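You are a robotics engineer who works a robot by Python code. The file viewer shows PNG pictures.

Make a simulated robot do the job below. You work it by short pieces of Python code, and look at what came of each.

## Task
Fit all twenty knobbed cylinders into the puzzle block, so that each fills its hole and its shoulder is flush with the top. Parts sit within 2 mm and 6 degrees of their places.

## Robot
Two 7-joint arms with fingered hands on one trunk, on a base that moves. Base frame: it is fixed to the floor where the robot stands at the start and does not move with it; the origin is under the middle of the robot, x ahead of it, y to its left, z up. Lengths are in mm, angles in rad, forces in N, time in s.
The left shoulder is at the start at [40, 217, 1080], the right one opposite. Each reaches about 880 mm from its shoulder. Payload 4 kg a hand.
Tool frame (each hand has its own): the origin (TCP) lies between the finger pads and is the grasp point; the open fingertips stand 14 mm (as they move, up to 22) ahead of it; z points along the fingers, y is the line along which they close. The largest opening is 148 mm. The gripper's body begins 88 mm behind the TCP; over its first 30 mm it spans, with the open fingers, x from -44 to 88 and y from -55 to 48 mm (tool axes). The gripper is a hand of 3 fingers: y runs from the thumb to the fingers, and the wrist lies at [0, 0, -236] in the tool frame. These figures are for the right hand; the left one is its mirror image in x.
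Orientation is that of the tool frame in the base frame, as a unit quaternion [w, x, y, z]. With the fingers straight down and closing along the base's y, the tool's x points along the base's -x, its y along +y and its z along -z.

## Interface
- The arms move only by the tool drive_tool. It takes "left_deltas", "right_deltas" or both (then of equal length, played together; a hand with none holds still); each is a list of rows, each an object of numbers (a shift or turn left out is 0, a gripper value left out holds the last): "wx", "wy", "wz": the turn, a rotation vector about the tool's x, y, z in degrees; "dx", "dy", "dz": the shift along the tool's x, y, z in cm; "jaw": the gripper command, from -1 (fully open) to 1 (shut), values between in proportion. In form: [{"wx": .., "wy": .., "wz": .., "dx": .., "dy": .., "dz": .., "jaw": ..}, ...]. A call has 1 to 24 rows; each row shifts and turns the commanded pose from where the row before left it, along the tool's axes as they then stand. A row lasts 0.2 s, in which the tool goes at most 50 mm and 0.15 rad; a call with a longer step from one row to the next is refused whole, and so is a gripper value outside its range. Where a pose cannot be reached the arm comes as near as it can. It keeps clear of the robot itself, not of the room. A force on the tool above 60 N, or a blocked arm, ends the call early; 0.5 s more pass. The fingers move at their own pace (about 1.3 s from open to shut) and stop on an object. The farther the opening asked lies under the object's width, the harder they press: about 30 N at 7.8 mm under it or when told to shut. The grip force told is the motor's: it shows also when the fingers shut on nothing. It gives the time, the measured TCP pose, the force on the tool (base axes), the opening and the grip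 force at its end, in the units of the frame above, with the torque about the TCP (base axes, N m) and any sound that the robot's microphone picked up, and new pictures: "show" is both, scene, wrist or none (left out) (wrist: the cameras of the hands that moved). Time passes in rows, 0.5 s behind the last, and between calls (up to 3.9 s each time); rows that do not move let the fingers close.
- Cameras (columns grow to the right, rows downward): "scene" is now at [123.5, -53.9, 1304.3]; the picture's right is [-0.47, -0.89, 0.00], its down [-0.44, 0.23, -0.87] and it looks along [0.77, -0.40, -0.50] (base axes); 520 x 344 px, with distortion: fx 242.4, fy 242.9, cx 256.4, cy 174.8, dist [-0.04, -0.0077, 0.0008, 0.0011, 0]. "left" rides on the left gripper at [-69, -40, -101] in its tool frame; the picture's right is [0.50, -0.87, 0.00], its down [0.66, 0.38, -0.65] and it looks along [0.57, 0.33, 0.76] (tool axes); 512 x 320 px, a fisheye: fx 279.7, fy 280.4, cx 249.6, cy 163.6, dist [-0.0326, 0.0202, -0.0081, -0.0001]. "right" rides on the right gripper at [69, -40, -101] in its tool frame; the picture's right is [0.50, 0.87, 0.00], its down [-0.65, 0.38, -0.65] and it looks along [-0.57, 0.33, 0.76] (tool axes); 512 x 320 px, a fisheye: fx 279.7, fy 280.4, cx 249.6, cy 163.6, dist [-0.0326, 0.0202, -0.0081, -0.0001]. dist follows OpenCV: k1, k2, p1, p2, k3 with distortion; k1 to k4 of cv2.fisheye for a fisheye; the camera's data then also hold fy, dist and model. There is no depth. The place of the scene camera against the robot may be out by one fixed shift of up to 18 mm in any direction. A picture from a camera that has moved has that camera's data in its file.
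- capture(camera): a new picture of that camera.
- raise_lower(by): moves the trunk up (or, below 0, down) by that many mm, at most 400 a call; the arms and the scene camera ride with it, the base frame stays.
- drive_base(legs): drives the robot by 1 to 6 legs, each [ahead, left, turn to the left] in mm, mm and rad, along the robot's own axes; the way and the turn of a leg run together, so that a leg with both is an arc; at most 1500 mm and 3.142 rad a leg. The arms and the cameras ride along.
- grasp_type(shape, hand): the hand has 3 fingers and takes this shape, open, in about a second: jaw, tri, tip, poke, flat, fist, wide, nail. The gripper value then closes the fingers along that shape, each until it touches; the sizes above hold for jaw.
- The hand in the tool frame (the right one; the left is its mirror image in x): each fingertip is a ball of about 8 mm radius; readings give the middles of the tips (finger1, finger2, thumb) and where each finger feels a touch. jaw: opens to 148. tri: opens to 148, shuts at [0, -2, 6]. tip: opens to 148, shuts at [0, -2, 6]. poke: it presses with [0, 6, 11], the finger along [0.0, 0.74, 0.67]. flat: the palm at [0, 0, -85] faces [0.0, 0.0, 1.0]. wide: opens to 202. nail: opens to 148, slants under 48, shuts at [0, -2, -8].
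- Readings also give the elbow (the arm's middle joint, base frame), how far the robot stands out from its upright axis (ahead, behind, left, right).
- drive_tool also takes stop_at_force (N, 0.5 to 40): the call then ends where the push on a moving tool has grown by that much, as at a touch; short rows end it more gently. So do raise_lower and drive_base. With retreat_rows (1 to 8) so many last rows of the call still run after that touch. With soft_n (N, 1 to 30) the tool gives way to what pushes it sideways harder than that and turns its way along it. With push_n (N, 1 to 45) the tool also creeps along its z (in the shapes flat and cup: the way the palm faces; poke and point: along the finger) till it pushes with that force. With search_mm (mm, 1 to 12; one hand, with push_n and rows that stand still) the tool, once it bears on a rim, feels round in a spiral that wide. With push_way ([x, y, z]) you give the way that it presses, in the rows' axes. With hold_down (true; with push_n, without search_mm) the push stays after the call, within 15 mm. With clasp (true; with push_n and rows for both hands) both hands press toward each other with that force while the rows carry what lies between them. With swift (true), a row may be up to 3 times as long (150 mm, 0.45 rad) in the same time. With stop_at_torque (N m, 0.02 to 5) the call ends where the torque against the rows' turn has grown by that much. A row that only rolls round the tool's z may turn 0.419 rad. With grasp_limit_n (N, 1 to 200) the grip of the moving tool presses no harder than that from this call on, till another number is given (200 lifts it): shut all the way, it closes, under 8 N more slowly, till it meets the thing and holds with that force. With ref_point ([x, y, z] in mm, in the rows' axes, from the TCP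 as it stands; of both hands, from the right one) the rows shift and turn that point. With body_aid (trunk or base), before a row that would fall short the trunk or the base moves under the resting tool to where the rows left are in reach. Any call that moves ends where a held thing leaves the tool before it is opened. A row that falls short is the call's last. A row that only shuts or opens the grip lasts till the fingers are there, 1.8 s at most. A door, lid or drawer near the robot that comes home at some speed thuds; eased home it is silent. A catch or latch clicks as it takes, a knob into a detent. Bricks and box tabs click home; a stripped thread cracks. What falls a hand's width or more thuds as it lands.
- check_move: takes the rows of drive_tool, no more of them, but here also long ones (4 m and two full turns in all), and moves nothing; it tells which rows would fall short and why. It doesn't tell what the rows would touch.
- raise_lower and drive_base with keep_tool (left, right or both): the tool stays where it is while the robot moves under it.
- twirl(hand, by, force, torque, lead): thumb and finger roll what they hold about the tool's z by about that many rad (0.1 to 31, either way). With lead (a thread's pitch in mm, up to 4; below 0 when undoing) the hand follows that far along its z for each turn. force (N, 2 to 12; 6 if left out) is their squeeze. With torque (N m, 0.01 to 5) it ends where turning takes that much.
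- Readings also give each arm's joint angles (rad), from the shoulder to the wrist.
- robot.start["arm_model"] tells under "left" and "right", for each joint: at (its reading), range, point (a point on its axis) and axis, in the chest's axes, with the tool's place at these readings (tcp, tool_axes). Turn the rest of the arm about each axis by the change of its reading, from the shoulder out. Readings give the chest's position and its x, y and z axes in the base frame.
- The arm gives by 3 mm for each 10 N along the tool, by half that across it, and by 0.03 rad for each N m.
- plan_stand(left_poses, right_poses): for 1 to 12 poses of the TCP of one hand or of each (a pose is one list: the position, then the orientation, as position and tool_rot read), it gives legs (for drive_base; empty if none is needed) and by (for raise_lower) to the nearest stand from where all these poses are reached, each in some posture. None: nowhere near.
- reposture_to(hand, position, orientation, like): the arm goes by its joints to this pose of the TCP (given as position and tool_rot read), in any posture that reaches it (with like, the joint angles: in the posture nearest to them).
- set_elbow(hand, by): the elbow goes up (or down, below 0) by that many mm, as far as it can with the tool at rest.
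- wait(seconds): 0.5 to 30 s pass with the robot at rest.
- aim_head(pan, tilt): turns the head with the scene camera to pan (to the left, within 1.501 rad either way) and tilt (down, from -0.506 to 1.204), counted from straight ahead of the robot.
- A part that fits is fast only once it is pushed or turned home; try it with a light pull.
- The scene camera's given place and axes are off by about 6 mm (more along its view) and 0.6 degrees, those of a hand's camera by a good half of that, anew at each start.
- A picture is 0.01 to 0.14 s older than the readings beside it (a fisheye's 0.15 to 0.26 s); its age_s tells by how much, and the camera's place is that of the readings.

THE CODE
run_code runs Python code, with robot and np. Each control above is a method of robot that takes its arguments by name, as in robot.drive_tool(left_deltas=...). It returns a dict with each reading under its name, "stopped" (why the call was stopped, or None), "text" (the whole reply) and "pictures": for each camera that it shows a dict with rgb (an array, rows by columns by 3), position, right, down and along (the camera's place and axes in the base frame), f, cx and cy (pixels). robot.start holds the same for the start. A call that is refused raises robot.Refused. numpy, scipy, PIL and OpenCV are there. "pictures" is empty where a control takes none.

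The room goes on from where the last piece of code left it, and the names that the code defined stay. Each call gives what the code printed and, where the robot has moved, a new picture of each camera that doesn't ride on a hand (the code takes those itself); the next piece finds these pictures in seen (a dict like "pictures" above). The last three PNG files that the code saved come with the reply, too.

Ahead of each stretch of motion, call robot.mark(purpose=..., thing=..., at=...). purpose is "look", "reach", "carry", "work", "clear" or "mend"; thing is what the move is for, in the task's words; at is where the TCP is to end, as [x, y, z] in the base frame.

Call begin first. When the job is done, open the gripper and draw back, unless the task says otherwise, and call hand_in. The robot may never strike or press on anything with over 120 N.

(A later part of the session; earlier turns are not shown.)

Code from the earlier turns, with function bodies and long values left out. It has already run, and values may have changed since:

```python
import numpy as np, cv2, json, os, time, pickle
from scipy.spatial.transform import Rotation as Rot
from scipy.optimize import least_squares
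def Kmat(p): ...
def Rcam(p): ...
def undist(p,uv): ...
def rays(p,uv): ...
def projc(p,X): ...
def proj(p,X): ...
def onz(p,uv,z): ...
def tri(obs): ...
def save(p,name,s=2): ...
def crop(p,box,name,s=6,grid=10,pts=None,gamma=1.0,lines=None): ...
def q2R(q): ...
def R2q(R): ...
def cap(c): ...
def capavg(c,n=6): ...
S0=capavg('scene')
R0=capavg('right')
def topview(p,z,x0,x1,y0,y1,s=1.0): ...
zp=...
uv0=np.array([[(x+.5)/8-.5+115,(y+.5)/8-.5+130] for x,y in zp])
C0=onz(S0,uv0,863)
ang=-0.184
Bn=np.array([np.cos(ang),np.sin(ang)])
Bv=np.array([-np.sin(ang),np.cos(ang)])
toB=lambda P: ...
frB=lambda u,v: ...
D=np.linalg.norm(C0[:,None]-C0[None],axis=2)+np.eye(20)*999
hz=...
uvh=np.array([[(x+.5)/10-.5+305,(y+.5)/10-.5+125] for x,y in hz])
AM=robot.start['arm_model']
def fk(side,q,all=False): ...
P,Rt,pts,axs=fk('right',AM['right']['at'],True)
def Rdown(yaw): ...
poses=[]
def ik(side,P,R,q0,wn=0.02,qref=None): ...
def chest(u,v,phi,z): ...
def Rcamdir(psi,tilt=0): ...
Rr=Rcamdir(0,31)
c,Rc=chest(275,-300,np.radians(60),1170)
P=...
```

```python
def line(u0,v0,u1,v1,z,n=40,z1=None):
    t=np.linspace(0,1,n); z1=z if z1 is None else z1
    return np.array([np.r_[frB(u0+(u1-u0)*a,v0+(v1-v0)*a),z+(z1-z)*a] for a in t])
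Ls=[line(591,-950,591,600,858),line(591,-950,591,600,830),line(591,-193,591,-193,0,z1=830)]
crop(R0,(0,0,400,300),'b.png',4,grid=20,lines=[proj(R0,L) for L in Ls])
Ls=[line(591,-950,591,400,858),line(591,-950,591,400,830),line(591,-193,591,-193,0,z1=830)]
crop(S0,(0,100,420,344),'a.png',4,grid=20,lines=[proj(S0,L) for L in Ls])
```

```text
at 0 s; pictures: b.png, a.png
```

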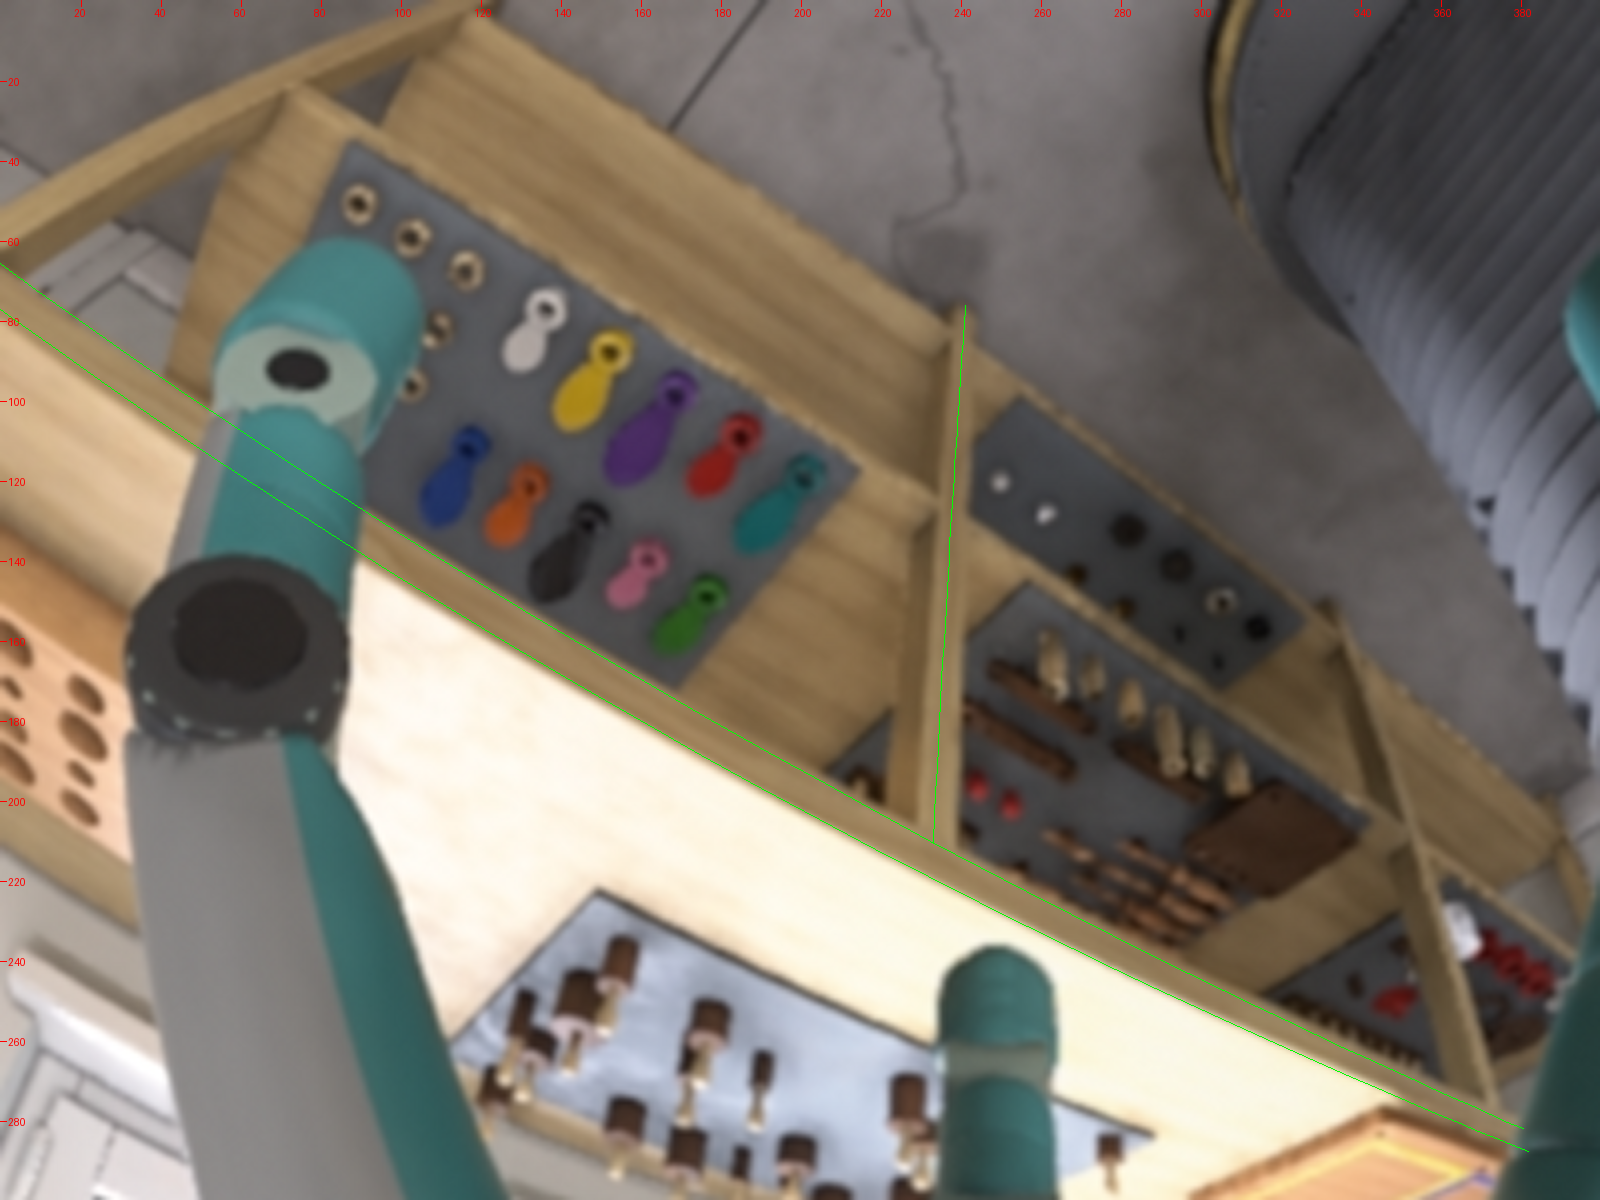

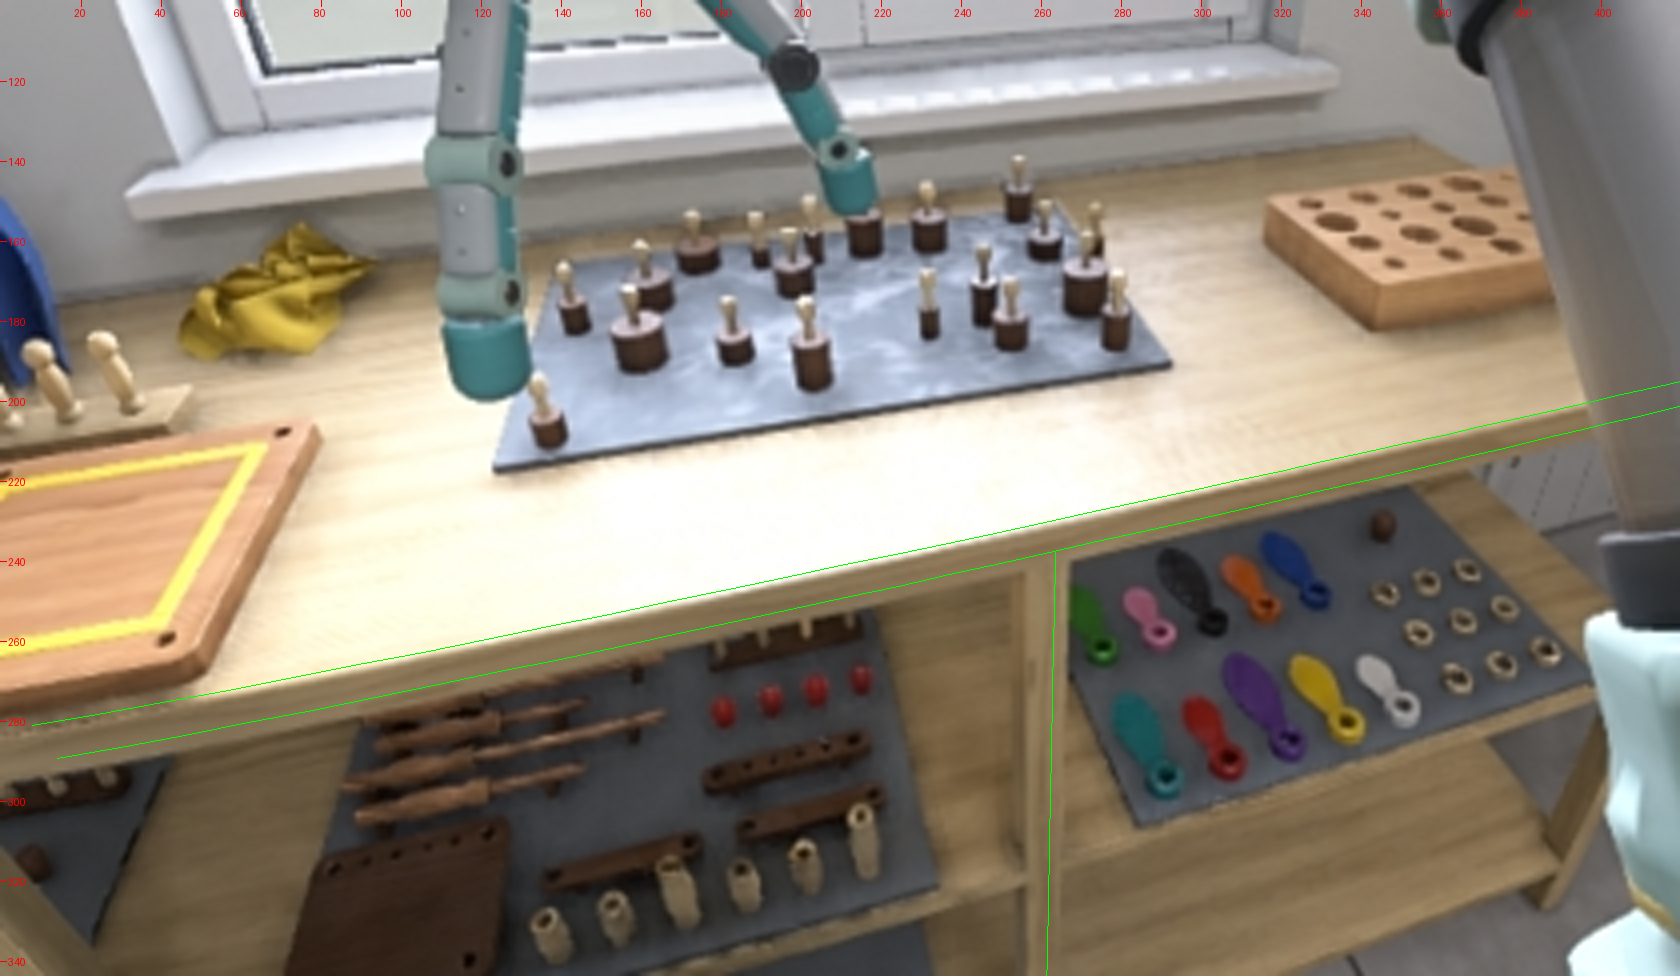

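```python
LOG=[]
ST=dict(robot.start)
def upd(r):
    global ST
    for k,v in r.items():
        if k not in('pictures',): ST[k]=v
    LOG.append({k:v for k,v in r.items() if k not in('pictures','text')})
    return r
def legto(xy,th):
    x,y,h=ST['robot x, y, heading']; d=Rot.from_euler('z',-h).as_matrix()[:2,:2]@(np.array(xy)-[x,y]); a=th-h
    if abs(a)<1e-3: return [float(d[0]),float(d[1]),0.0]
    V=np.array([[np.sin(a),-(1-np.cos(a))],[1-np.cos(a),np.sin(a)]])/a
    c=np.linalg.solve(V,d); return [float(c[0]),float(c[1]),float(a)]
th=ang+np.radians(55); xy=frB(277,-275)
leg=legto(xy,th); print(xy,th,leg)
tcp=np.r_[xy+Rot.from_euler('z',th).as_matrix()[:2,:2]@np.array([131.7,-490.1]),1278]
robot.mark(purpose='reach',thing='knobbed cylinders and puzzle block',at=[float(a) for a in tcp])
r=upd(robot.raise_lower(by=105)); print(r['stopped'],r['chest position'])
r=upd(robot.drive_base(legs=[leg])); print(r['text'])
print(toB(np.array(ST['robot x, y, heading'][:2])))
```

```text
[ 222.01 -321.04] 0.7759310885968813 [84.98004864190533, -391.7282606237323, 0.7759310885968813]
None [5.1, -2.2, 1182.5]
t: 5.5
left_position: [592.0, -61.2, 1264.8]
left_tool_rot: [-0.001, -0.381, 0.925, 0.0]
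left_ft_force: [0.0, 0.0, -0.5]
left_torque: [0.02, 0.01, 0.0]
left_width: 148.1
left_gripper_force: 0.0
left_shape: jaw
left_fingertips: [[-70.5, 40.9, 6.8], [70.9, 41.2, 5.6], [-0.9, -81.9, 6.8]]
left_joint angles: [2.297, -0.072, -1.679, 1.042, -1.672, 2.253, -1.225]
left_elbow: [332.2, 11.1, 1419.6]
right_position: [659.8, -576.0, 1277.2]
right_tool_rot: [-0.001, -0.381, 0.924, 0.0]
right_ft_force: [0.1, 0.4, -0.6]
right_torque: [-0.01, -0.01, 0.02]
right_width: 147.9
right_gripper_force: 0.0
right_shape: jaw
right_fingertips: [[70.7, 40.5, 5.9], [-70.9, 40.3, 6.0], [0.3, -82.1, 6.2]]
right_joint angles: [2.295, 0.112, 0.894, 1.869, -0.086, 2.215, -1.548]
right_elbow: [631.4, -309.2, 1436.7]
trunk travel left (down, up): [-355.0, 151.0]
robot x, y, heading: [225.5, -319.0, 0.781]
stands out: [541.0, 276.0, 276.0, 580.0]
chest position: [225.5, -320.2, 1182.1]
chest axes: [[0.7097, 0.7045, -0.0035], [-0.7045, 0.7097, 0.001], [0.0032, 0.0018, 1.0]]
head pan, tilt: [-0.483, 0.515]
[[ 280.06 -272.36]]
at 6 s; pictures: scene
```

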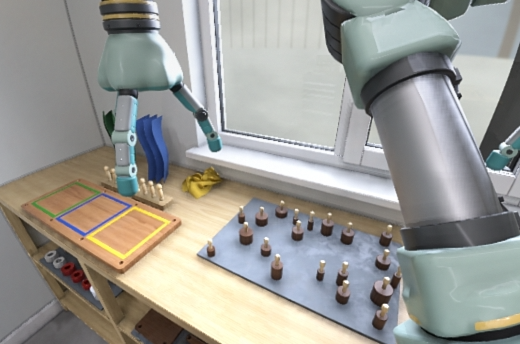

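```python
S1=capavg('scene'); R1=capavg('right',8); L1=capavg('left',6)
print({k:v for k,v in S1.items() if k not in('rgb','f32')})
crop(S1,(190,180,410,344),'a.png',7)
crop(R1,(0,0,512,320),'b.png',3,grid=20)
crop(L1,(0,0,512,320),'c.png',3,grid=20)
```

```text
{'position': array([ 347.4, -272.5, 1408. ]), 'right': array([ 0.29, -0.96,  0.  ]), 'down': array([-0.47, -0.15, -0.87]), 'along': array([ 0.83,  0.25, -0.5 ]), 'f': 242.4, 'cx': 256.4, 'cy': 174.8, 'fy': 242.9, 'dist': array([-0.04, -0.01,  0.  ,  0.  ,  0.  ]), 'model': 'radial', 'age_s': 0.04, 'sd': 0.657292366027832}
at 6 s; pictures: a.png, b.png, c.png
```

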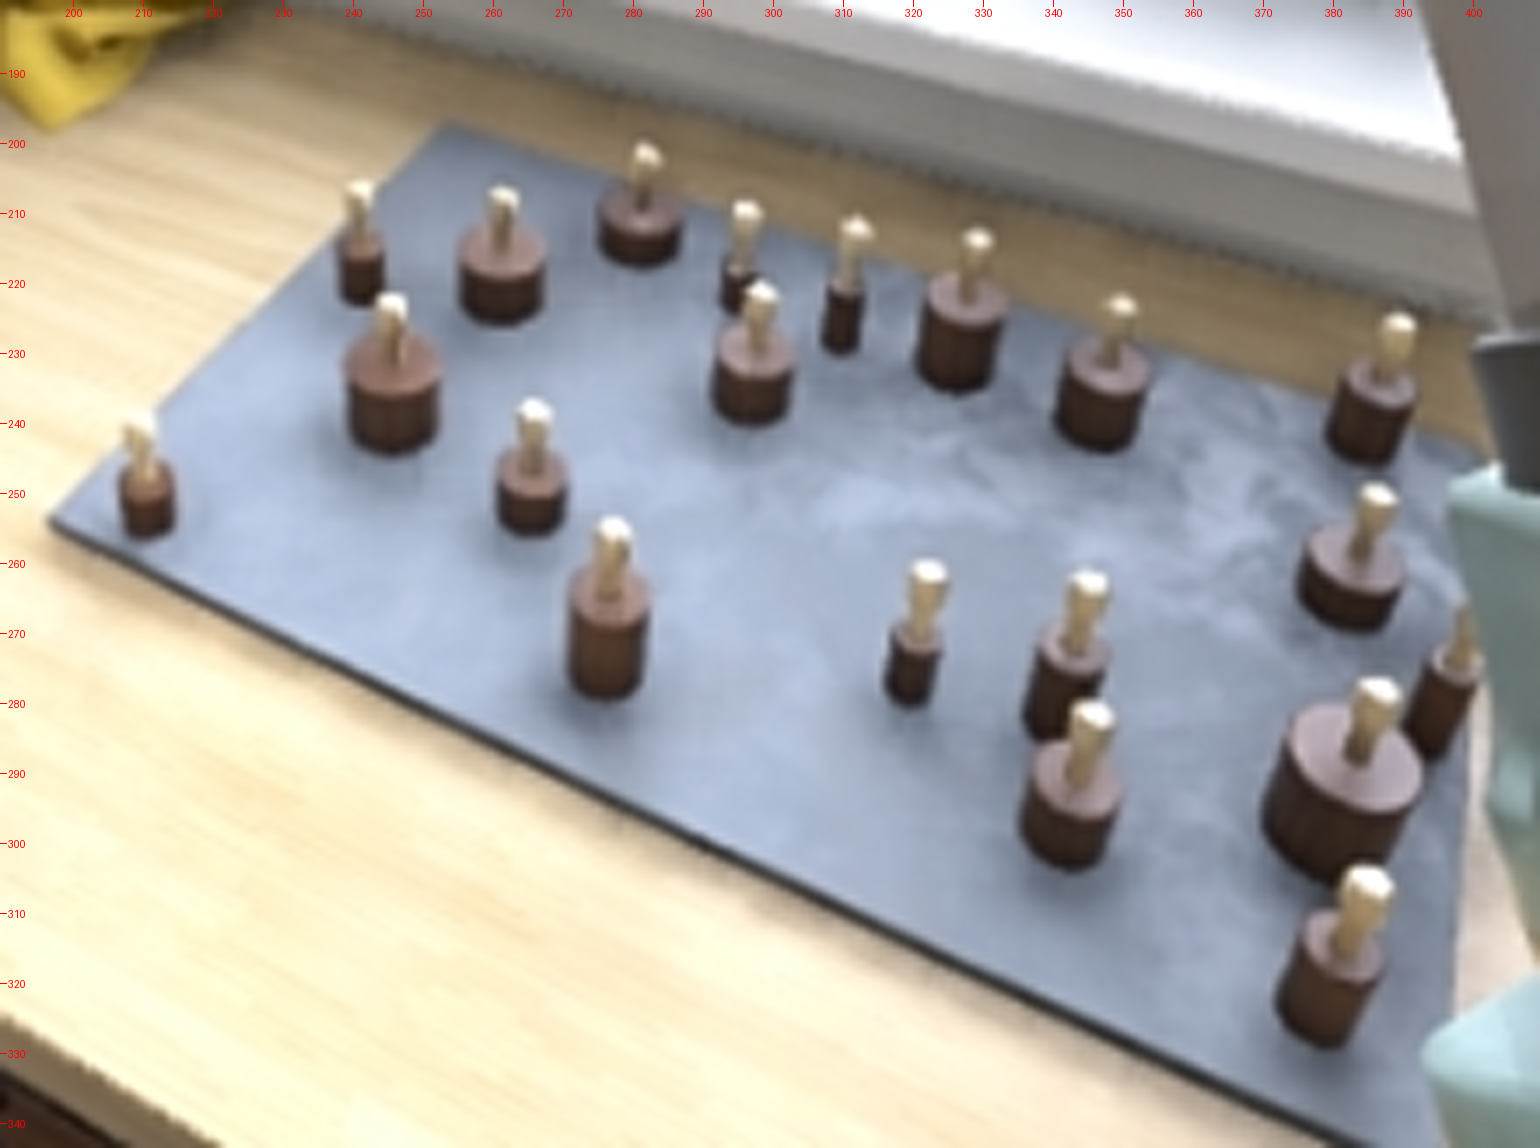

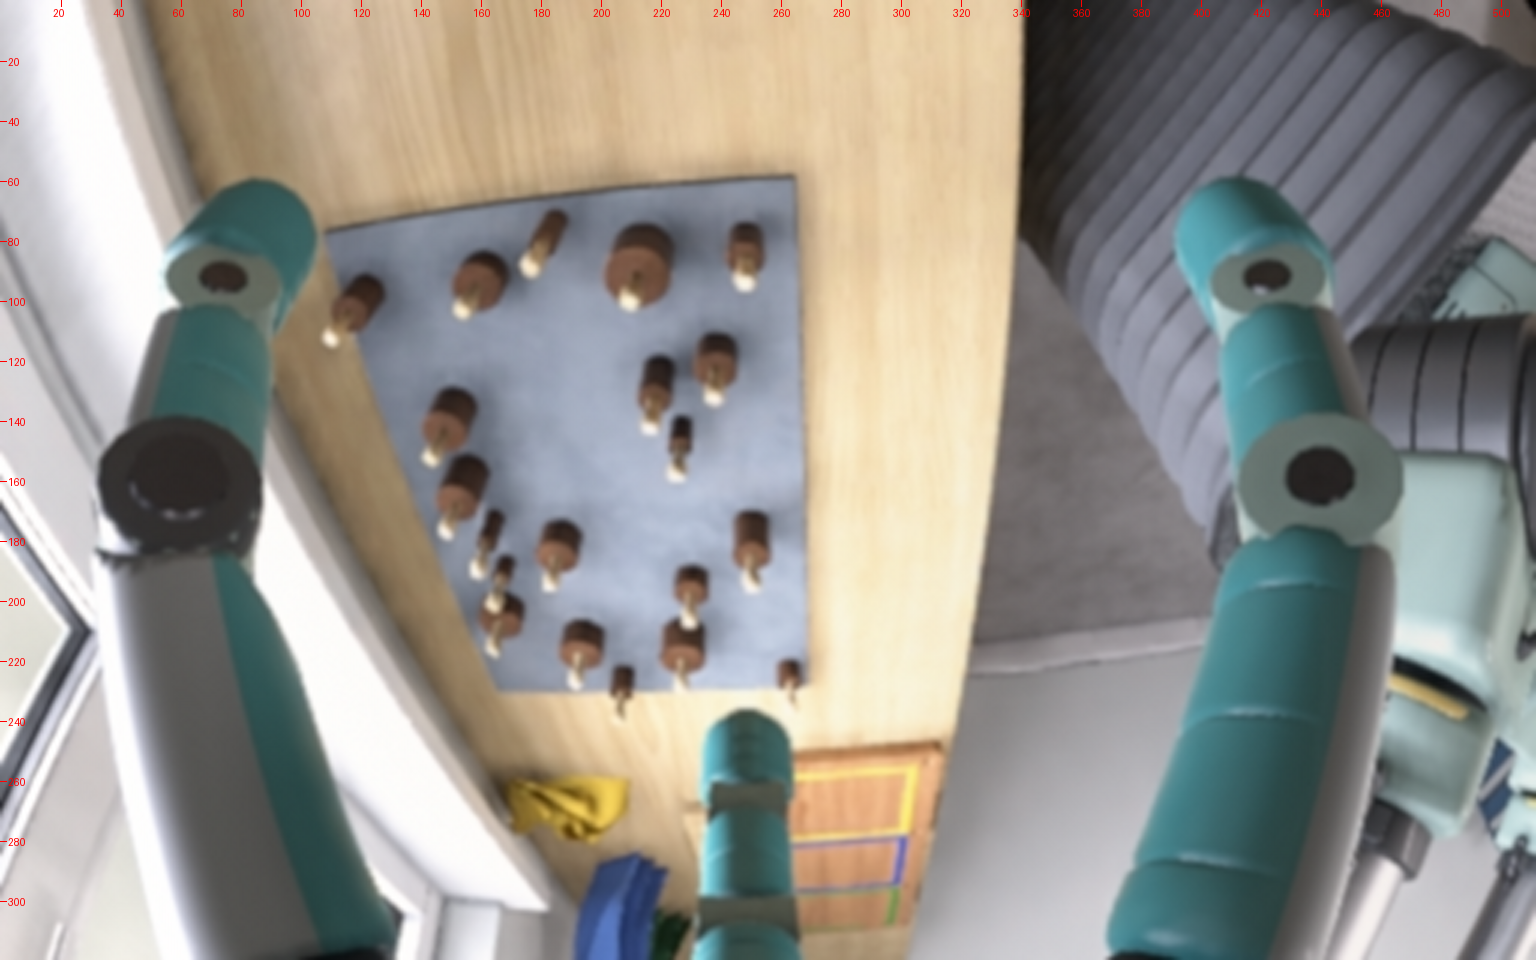

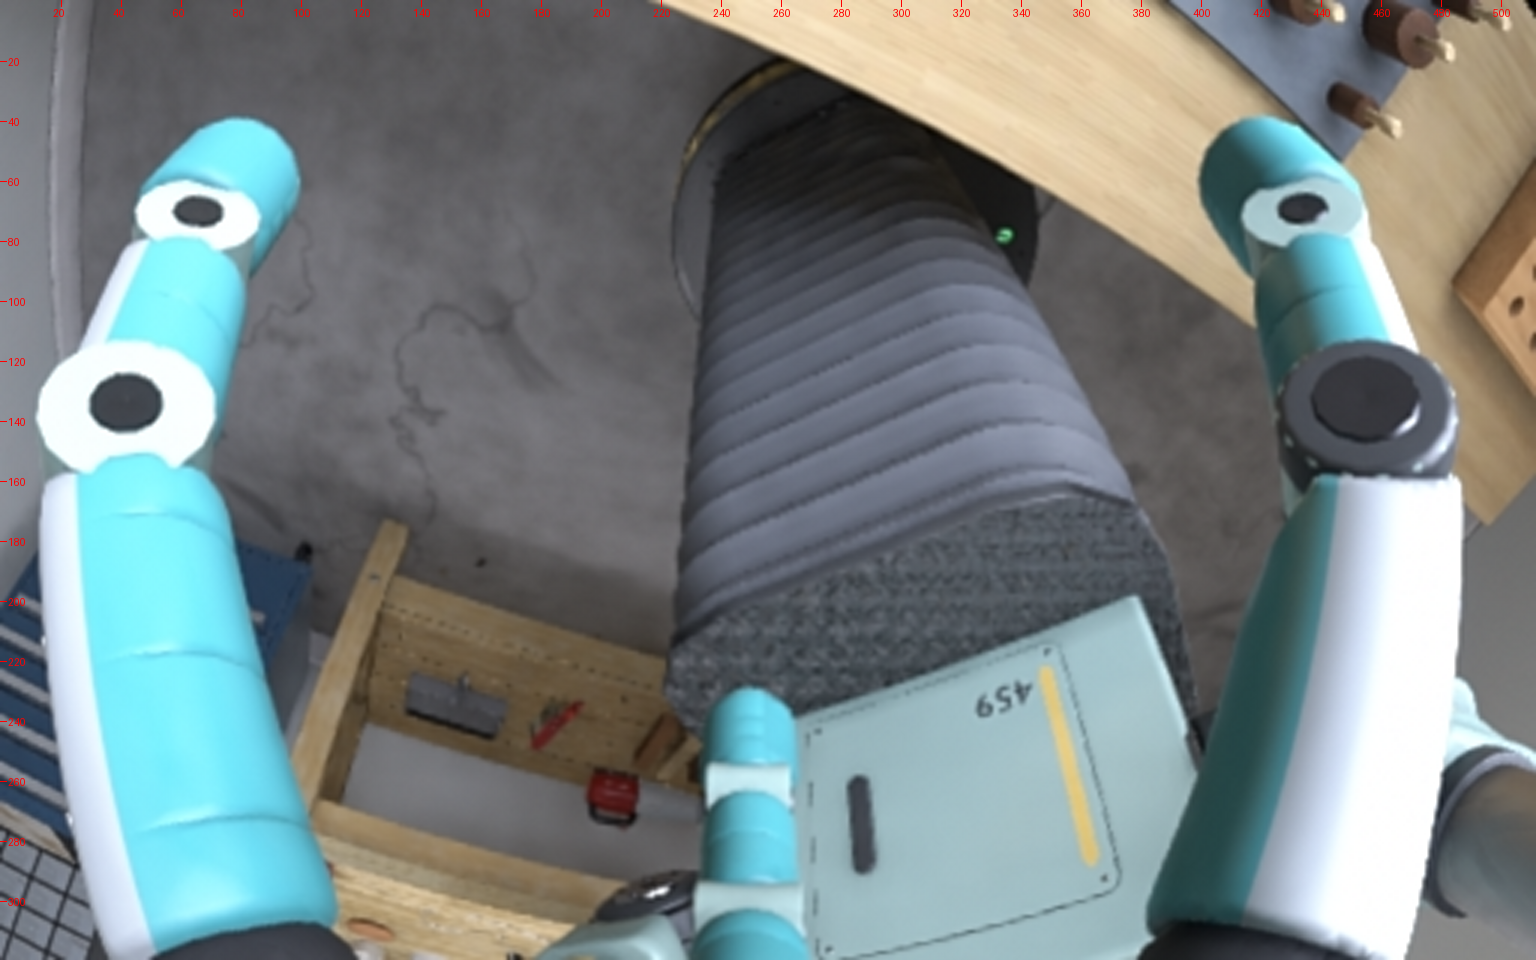

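```python
from scipy.spatial.transform import Slerp
from scipy.interpolate import CubicSpline, PchipInterpolator
def pose(side='right'): return np.array(ST[side+'_position'],float),q2R(ST[side+'_tool_rot'])
def rows_from(P0,R0,Ps,Rs,jaws=None):
    rows=[]; P,R=P0,R0
    for i,(Pn,Rn) in enumerate(zip(Ps,Rs)):
        d=R.T@(Pn-P)/10; w=np.degrees(Rot.from_matrix(R.T@Rn).as_rotvec())
        row=dict(dx=float(d[0]),dy=float(d[1]),dz=float(d[2]),wx=float(w[0]),wy=float(w[1]),wz=float(w[2]))
        if jaws is not None and jaws[i] is not None: row['jaw']=float(jaws[i])
        rows.append(row); P,R=Pn,Rn
    return rows
def ease(n,a=2,b=2):
    w=np.ones(n)
    for i in range(n):
        w[i]=min(1,(i+1)/(a+1),(n-i)/(b+1))
    return np.cumsum(w)/w.sum()
def straight(P0,R0,P1,R1,n=None,vmax=46,wmax=0.135):
    L=np.linalg.norm(P1-P0); rv=Rot.from_matrix(R0.T@R1).as_rotvec(); A=np.linalg.norm(rv)
    if n is None:
        n=1
        while np.diff(np.r_[0,ease(n,1,1)]).max()*max(L/vmax,A/wmax)>1: n+=1
    s=ease(n,1,1)
    return [P0+(P1-P0)*a for a in s],[R0@Rot.from_rotvec(rv*a).as_matrix() for a in s]
CAMT=np.array([69,-40,-101.])
def lookpose(u,v,zc,psi=-90,tilt=31):
    R=Rcamdir(psi,tilt); return np.r_[frB(u,v),zc]-R@CAMT,R
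P0,R0_=pose(); P1,R1_=lookpose(815,-600,1117)
print(P0,P1,toB(P1))
tips=np.array([[71,41,14],[-71,41,14],[0,-82,14.]]); print((P1+tips@R1_.T))
Pl,Rl=pose('left'); x,y,h=ST['robot x, y, heading']; Rb=Rot.from_euler('z',h).as_matrix()
Pl1=np.array([x,y,0])+Rb@np.array([400,280,1120.])
Ps,Rs=straight(Pl,Rl,Pl1,Rl); n=len(Ps); print(n)
lrows=rows_from(Pl,Rl,Ps,Rs)
Ps,Rs=straight(P0,R0_,P1,R1_,n); rrows=rows_from(P0,R0_,Ps,Rs)
print(robot.check_move(left_deltas=lrows,right_deltas=rrows)['text'])
Pz,Rz=lookpose(845,-780,1117); Ps2,Rs2=straight(P1,R1_,Pz,Rz)
print(robot.check_move(right_deltas=rrows+rows_from(P1,R1_,Ps2,Rs2))['text'])
```

```text
[ 659.8 -576.  1277.2] [ 694.32 -722.89  989.35] [[ 814.86 -583.65]]
[[ 616.76 -751.53  998.46]
 [ 705.85 -660.89  935.12]
 [ 756.38 -777.52  998.47]]
10
every row is in reach
left fingertips at the last pose, as now bent (base frame): [[333.0, 241.0, 1115.0], [232.0, 141.0, 1115.0], [369.0, 103.0, 1115.0]]
right fingertips at the last pose, as now bent (base frame): [[617.0, -748.0, 1007.0], [706.0, -657.0, 943.0], [756.0, -774.0, 1007.0]]
every row is in reach
right fingertips at the last pose, as now bent (base frame): [[613.0, -931.0, 1007.0], [702.0, -840.0, 943.0], [753.0, -957.0, 1007.0]]
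at 6 s; pictures: scene
```

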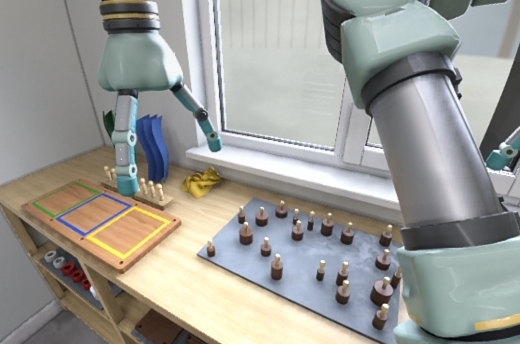

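```python
P1,R1_=lookpose(815,-600,1127)
Ps,Rs=straight(P0,R0_,P1,R1_,n); rrows=rows_from(P0,R0_,Ps,Rs)
robot.mark(purpose='look',thing='holes of the puzzle block',at=[float(a) for a in P1])
r=upd(robot.drive_tool(left_deltas=lrows,right_deltas=rrows)); print(r['text'])
CMD=[P1,R1_]
P,R=pose(); print(P-P1,np.degrees(Rot.from_matrix(R@R1_.T).as_rotvec()))
def snap(n=8):
    rr=robot.capture(camera='right'); p=capavg('right',n); p['st']={k:v for k,v in rr.items() if k not in('pictures','text')}; return p
V=[snap(12)]
print(V[0]['st'].keys(),V[0]['position'],V[0]['sd'])
crop(V[0],(0,0,512,320),'b.png',3,grid=20)
```

```text
t: 9.0
left_position: [311.7, 160.6, 1121.7]
left_tool_rot: [-0.001, -0.381, 0.925, 0.001]
left_ft_force: [-0.1, -1.2, -0.5]
left_torque: [0.0, 0.01, 0.0]
left_width: 148.1
left_gripper_force: 0.0
left_shape: jaw
left_fingertips: [[-70.5, 40.9, 6.8], [70.9, 41.2, 5.6], [-0.9, -81.9, 6.8]]
left_joint angles: [2.203, 0.963, -1.815, 2.0, -1.836, 2.072, -1.257]
left_elbow: [32.1, 194.0, 1317.4]
right_position: [694.5, -721.8, 1001.2]
right_tool_rot: [-0.154, -0.401, 0.876, -0.218]
right_ft_force: [0.1, -0.2, 0.4]
right_torque: [-0.03, 0.04, 0.01]
right_width: 147.9
right_gripper_force: 0.0
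right_shape: jaw
right_fingertips: [[70.7, 40.5, 5.9], [-70.9, 40.3, 6.0], [0.3, -82.1, 6.2]]
right_joint angles: [1.239, 0.419, 1.368, 2.218, 1.093, 1.791, -1.651]
right_elbow: [746.0, -355.6, 1082.8]
left joints allow a turn about the tool's z of: [1.745, -4.712]
right joints allow a turn about the tool's z of: [5.236, -1.571]
trunk travel left (down, up): [-355.0, 151.0]
robot x, y, heading: [225.5, -319.0, 0.781]
stands out: [498.0, 276.0, 571.0, 708.0]
chest position: [224.8, -318.9, 1183.2]
chest axes: [[0.7097, 0.7045, -0.0035], [-0.7045, 0.7097, 0.0003], [0.0027, 0.0022, 1.0]]
head pan, tilt: [-0.483, 0.515]
[0.18 1.09 1.85] [ 0.01 -0.09 -0.24]
dict_keys(['stopped', 'taken']) [ 689.9 -740.2 1129.4] 5.2020182609558105
at 9 s; pictures: scene, b.png
```

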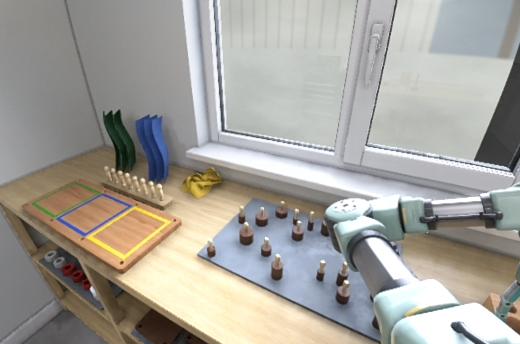

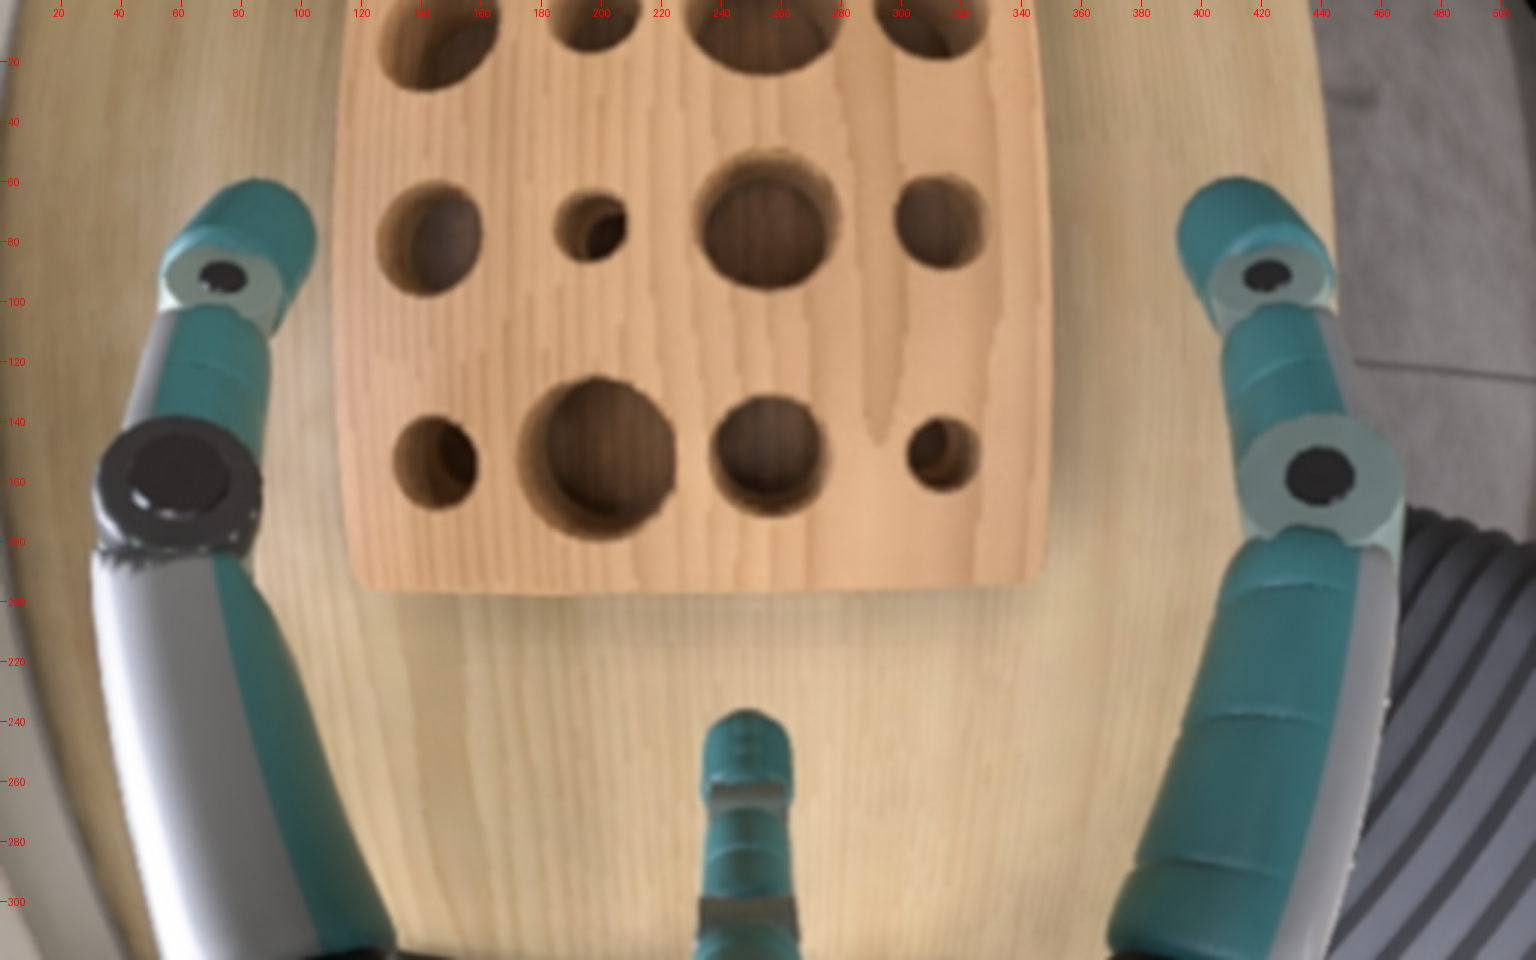

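```python
def go(P1,R1,n=None,jaw=None,frm='meas',**kw):
    P0,R0=pose() if frm=='meas' else CMD
    Ps,Rs=straight(P0,R0,np.array(P1,float),R1,n)
    rows=rows_from(P0,R0,Ps,Rs,None if jaw is None else [jaw]*len(Ps))
    r=upd(robot.drive_tool(right_deltas=rows,**kw)); CMD[:]=[np.array(P1,float),R1]
    P,R=pose(); print('t',r['t'],'stop',r['stopped'],'err',P-P1,np.degrees(Rot.from_matrix(R@R1.T).as_rotvec()),'F',r['right_ft_force'],'w',r['right_width'])
    return r
def snap(n=10):
    p=capavg('right',n); p['st']=dict(ST); p['st'].pop('text',None); return p
V[0]['st']=dict(ST)
for u,v in [(835,-695),(835,-790)]:
    P1,R1_=lookpose(u,v,1127)
    robot.mark(purpose='look',thing='holes of the puzzle block',at=[float(a) for a in P1])
    go(P1,R1_,frm='cmd'); V.append(snap(12))
S2=capavg('scene')
crop(V[1],(0,0,512,320),'a.png',3,grid=20)
crop(V[2],(0,0,512,320),'b.png',3,grid=20)
```

```text
t 11.0 stop None err [-0.4  -0.75  1.05] [ 0.01 -0.09 -0.24] F [0.1, 0.2, 0.6] w 147.9
t 12.4 stop None err [ 0.08 -0.16  1.95] [ 0.13 -0.02 -0.16] F [-0.5, -0.5, 0.7] w 147.9
at 12 s; pictures: scene, a.png, b.png
```

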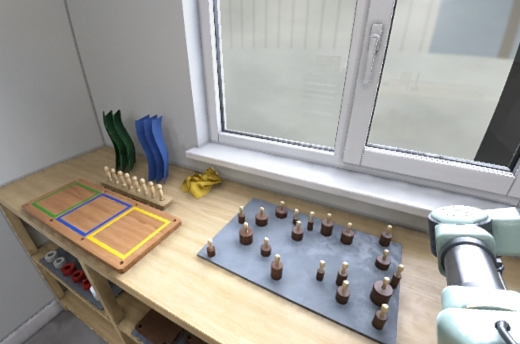

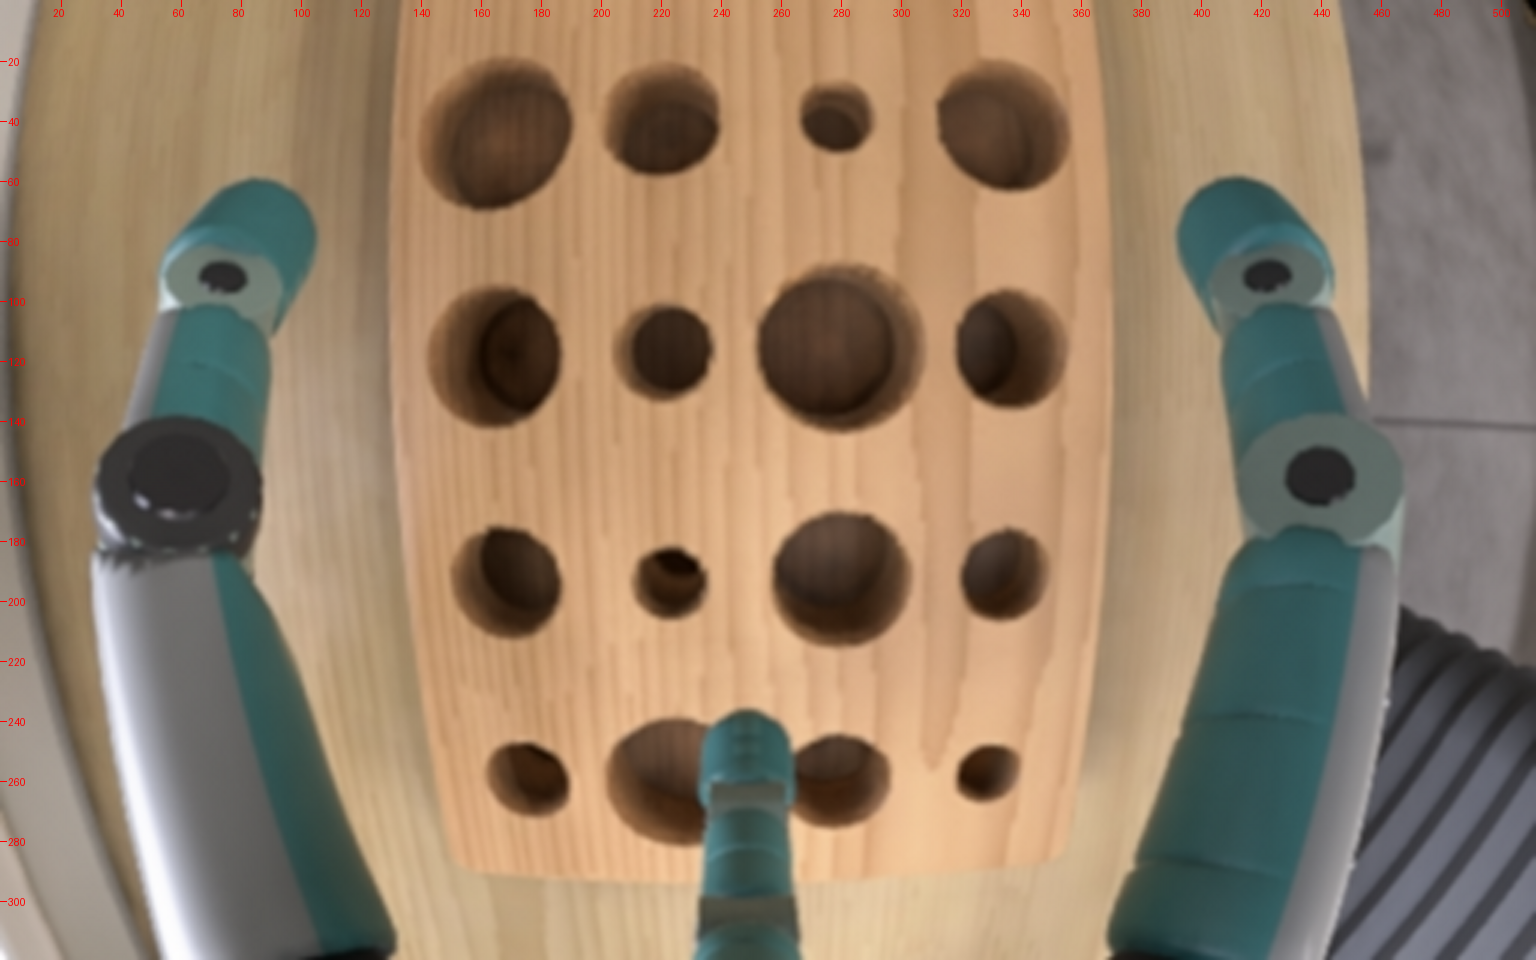

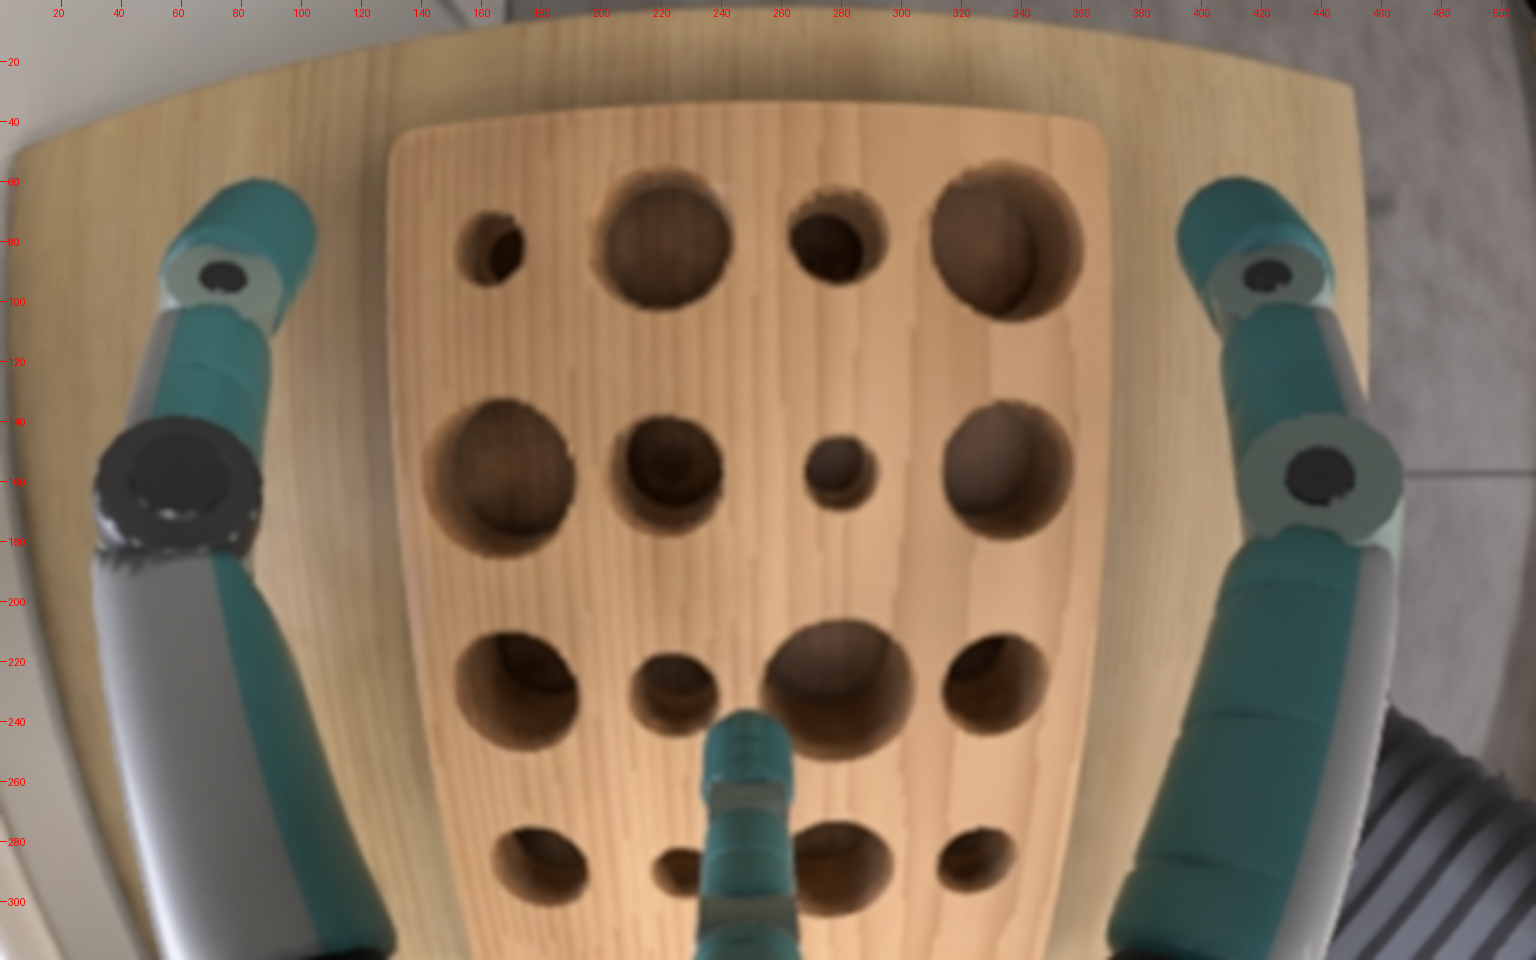

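```python
from scipy.ndimage import map_coordinates, gaussian_filter, gaussian_filter1d
def gray(p):
    if 'g' not in p: p['g']=p['f32']@np.array([.4,.4,.2],np.float32)
    return p['g']
def samp(img,uv,order=1):
    uv=np.asarray(uv); return map_coordinates(img,[uv[...,1],uv[...,0]],order=order,mode='nearest')
def circ(c,r,z,n=48,a=None):
    a=np.linspace(0,2*np.pi,n,endpoint=False) if a is None else a
    return np.c_[c[0]+r*np.cos(a),c[1]+r*np.sin(a),np.full(len(a),z)]
# hole index = row*5+col ; row0 = far (window side), col0 = next to the mat
px={0:{0:(437,463),5:(597,458),10:(770,456),15:(943,454),1:(430,238),6:(591,226),11:(767,219),16:(941,221)},
    1:{1:(506,582),6:(671,583),11:(842,578),16:(1005,574),2:(495,356),7:(663,352),12:(841,347),17:(1012,348),3:(496,133),8:(662,118),13:(837,116),18:(1004,125),0:(529,779),15:(989,772)},
    2:{4:(491,248),9:(662,239),14:(839,235),19:(1007,241),3:(499,478),8:(666,475),13:(841,473),18:(1008,469),2:(518,690),7:(674,694),12:(839,689),17:(996,683),1:(540,866),16:(977,859)}}
for h in range(20):
    obs=[(V[k],np.array(px[k][h])/3-1/3) for k in px if h in px[k]]
    if len(obs)>1:
        X,e=tri(obs); print(h,X,toB(X),e)
```

```text
0 [ 779.23 -727.31  914.5 ] [[ 899.15 -572.46]] [array([ 0.43, -0.15]), array([-0.36,  0.18])]
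1 [ 769.67 -788.03  912.48] [[ 900.85 -633.91]] [array([0.18, 0.06]), array([-0.67, -0.12]), array([0.47, 0.09])]
2 [ 758.6 -849.1  911. ] [[ 901.14 -695.97]] [array([-0.53, -0.07]), array([0.53, 0.07])]
3 [ 747.86 -910.23  910.51] [[ 901.78 -758.03]] [array([-0.82, -0.1 ]), array([0.86, 0.08])]
6 [ 723.98 -779.78  913.69] [[ 854.43 -634.15]] [array([ 1.01, -0.27]), array([-0.95,  0.3 ])]
7 [ 713.65 -840.41  910.01] [[ 855.36 -695.65]] [array([-0.55, -0.04]), array([0.54, 0.06])]
8 [ 702.29 -902.42  911.55] [[ 855.54 -758.7 ]] [array([-0.64, -0.06]), array([0.69, 0.06])]
11 [ 678.77 -772.31  912.77] [[ 808.62 -635.08]] [array([ 1.22, -0.29]), array([-1.16,  0.28])]
12 [ 667.41 -832.89  909.5 ] [[ 808.54 -696.72]] [array([-0.32, -0.02]), array([0.33, 0.04])]
13 [ 656.81 -894.27  911.3 ] [[ 809.35 -759.  ]] [array([-0.61, -0.03]), array([0.65, 0.05])]
15 [ 644.52 -703.89  914.52] [[ 762.42 -574.09]] [array([ 1.23, -0.22]), array([-1.09,  0.18])]
16 [ 633.42 -764.39  912.59] [[ 762.59 -635.59]] [array([ 1.49, -0.07]), array([-0.99, -0.12]), array([-0.36,  0.14])]
17 [ 621.74 -825.09  911.13] [[ 762.2  -697.41]] [array([-0.51, -0.01]), array([0.49, 0.04])]
18 [ 610.68 -886.46  909.23] [[ 762.56 -759.77]] [array([-0.42, -0.01]), array([0.45, 0.03])]
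at 12 s; pictures: none, as the robot has not moved
```

```python
ZT=911.0
def rimfit(p,c,r,z,w=3.0,n=72,it=3):
    g=gaussian_filter(gray(p),0.6); c=np.array(c[:2],float)
    a=np.linspace(0,2*np.pi,n,endpoint=False)
    for k in range(it):
        rr=r+np.arange(-w,w+.01,.1)
        P=np.stack([c[0]+np.outer(np.cos(a),rr),c[1]+np.outer(np.sin(a),rr),np.full((n,len(rr)),z)],-1)
        uv=proj(p,P).reshape(n,len(rr),2); I=samp(g,uv,3)
        d=gaussian_filter1d(I,3,axis=1,order=1); j=d.argmax(1); st=d.max(1)
        ok=(j>1)&(j<len(rr)-2)&(uv[np.arange(n),j,1]>2)
        E=P[np.arange(n),j][ok]; wt=np.sqrt(np.maximum(st[ok],0)/st.max())
        s=least_squares(lambda x:(np.hypot(E[:,0]-x[0],E[:,1]-x[1])-x[2])*wt,[c[0],c[1],r],loss='soft_l1',f_scale=.15)
        c=s.x[:2]; r=s.x[2]; w=max(1.5,w*.6)
    return c,r,np.std(s.fun),uv[np.arange(n),j][ok],wt
r0={0:11,1:14,2:17,3:20,4:9,5:21,6:9.5,7:13,8:15,9:18,10:15.5,11:18.5,12:22,13:9.5,14:13,15:10,16:12.5,17:15.5,18:18,19:21}
RF={}
for h in range(20):
    s=''
    for k in px:
        if h in px[k]:
            c=onz(V[k],np.array(px[k][h])/3-1/3,ZT)[0]
            c,r,e,uv,wt=rimfit(V[k],c,r0[h],ZT); RF[h,k]=(c,r,uv,wt); s+=f' | v{k} {toB(c)[0]} d={2*r:.1f} e={e:.2f}'
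    print(h,s)
```

```text
0  | v0 [ 901.93 -571.85] d=26.2 e=0.12 | v1 [ 900.52 -570.13] d=26.4 e=0.13
1  | v0 [ 902.33 -634.25] d=32.5 e=0.12 | v1 [ 901.12 -633.01] d=32.5 e=0.24 | v2 [ 902.09 -632.15] d=32.4 e=0.19
2  | v1 [ 901.66 -695.71] d=38.3 e=0.18 | v2 [ 902.73 -694.99] d=38.5 e=0.18
3  | v1 [ 901.97 -758.26] d=44.5 e=0.16 | v2 [ 903.28 -757.85] d=44.5 e=0.26
4  | v2 [ 903.92 -820.58] d=20.2 e=0.16
5  | v0 [ 855.62 -572.25] d=44.1 e=0.25
6  | v0 [ 856.16 -634.54] d=19.8 e=0.25 | v1 [ 854.45 -633.37] d=20.0 e=0.20
7  | v1 [ 855.08 -695.66] d=25.4 e=0.30 | v2 [ 856.06 -695.55] d=26.1 e=0.19
8  | v1 [ 855.38 -758.88] d=32.2 e=0.28 | v2 [ 856.57 -758.24] d=32.1 e=0.31
9  | v2 [ 856.96 -820.69] d=37.4 e=0.33
10  | v0 [ 809.16 -572.72] d=32.1 e=0.28
11  | v0 [ 809.51 -635.45] d=38.2 e=0.26 | v1 [ 807.7  -633.95] d=38.4 e=0.19
12  | v1 [ 807.98 -696.58] d=44.1 e=0.29 | v2 [ 809.33 -696.17] d=44.6 e=0.19
13  | v1 [ 809.09 -758.83] d=19.5 e=0.32 | v2 [ 809.95 -758.9 ] d=20.0 e=0.20
14  | v2 [ 810.46 -821.79] d=26.1 e=0.24
15  | v0 [ 762.35 -573.35] d=20.2 e=0.15 | v1 [ 760.57 -571.76] d=20.1 e=0.16
16  | v0 [ 763.13 -635.79] d=26.3 e=0.25 | v1 [ 761.15 -634.59] d=26.3 e=0.14 | v2 [ 761.91 -633.81] d=26.3 e=0.16
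17  | v1 [ 761.66 -697.18] d=32.3 e=0.17 | v2 [ 762.55 -696.55] d=32.4 e=0.12
18  | v1 [ 762.51 -759.63] d=38.3 e=0.21 | v2 [ 763.17 -759.59] d=38.6 e=0.14
19  | v2 [ 764.02 -822.28] d=44.5 e=0.17
at 12 s; pictures: none, as the robot has not moved
```

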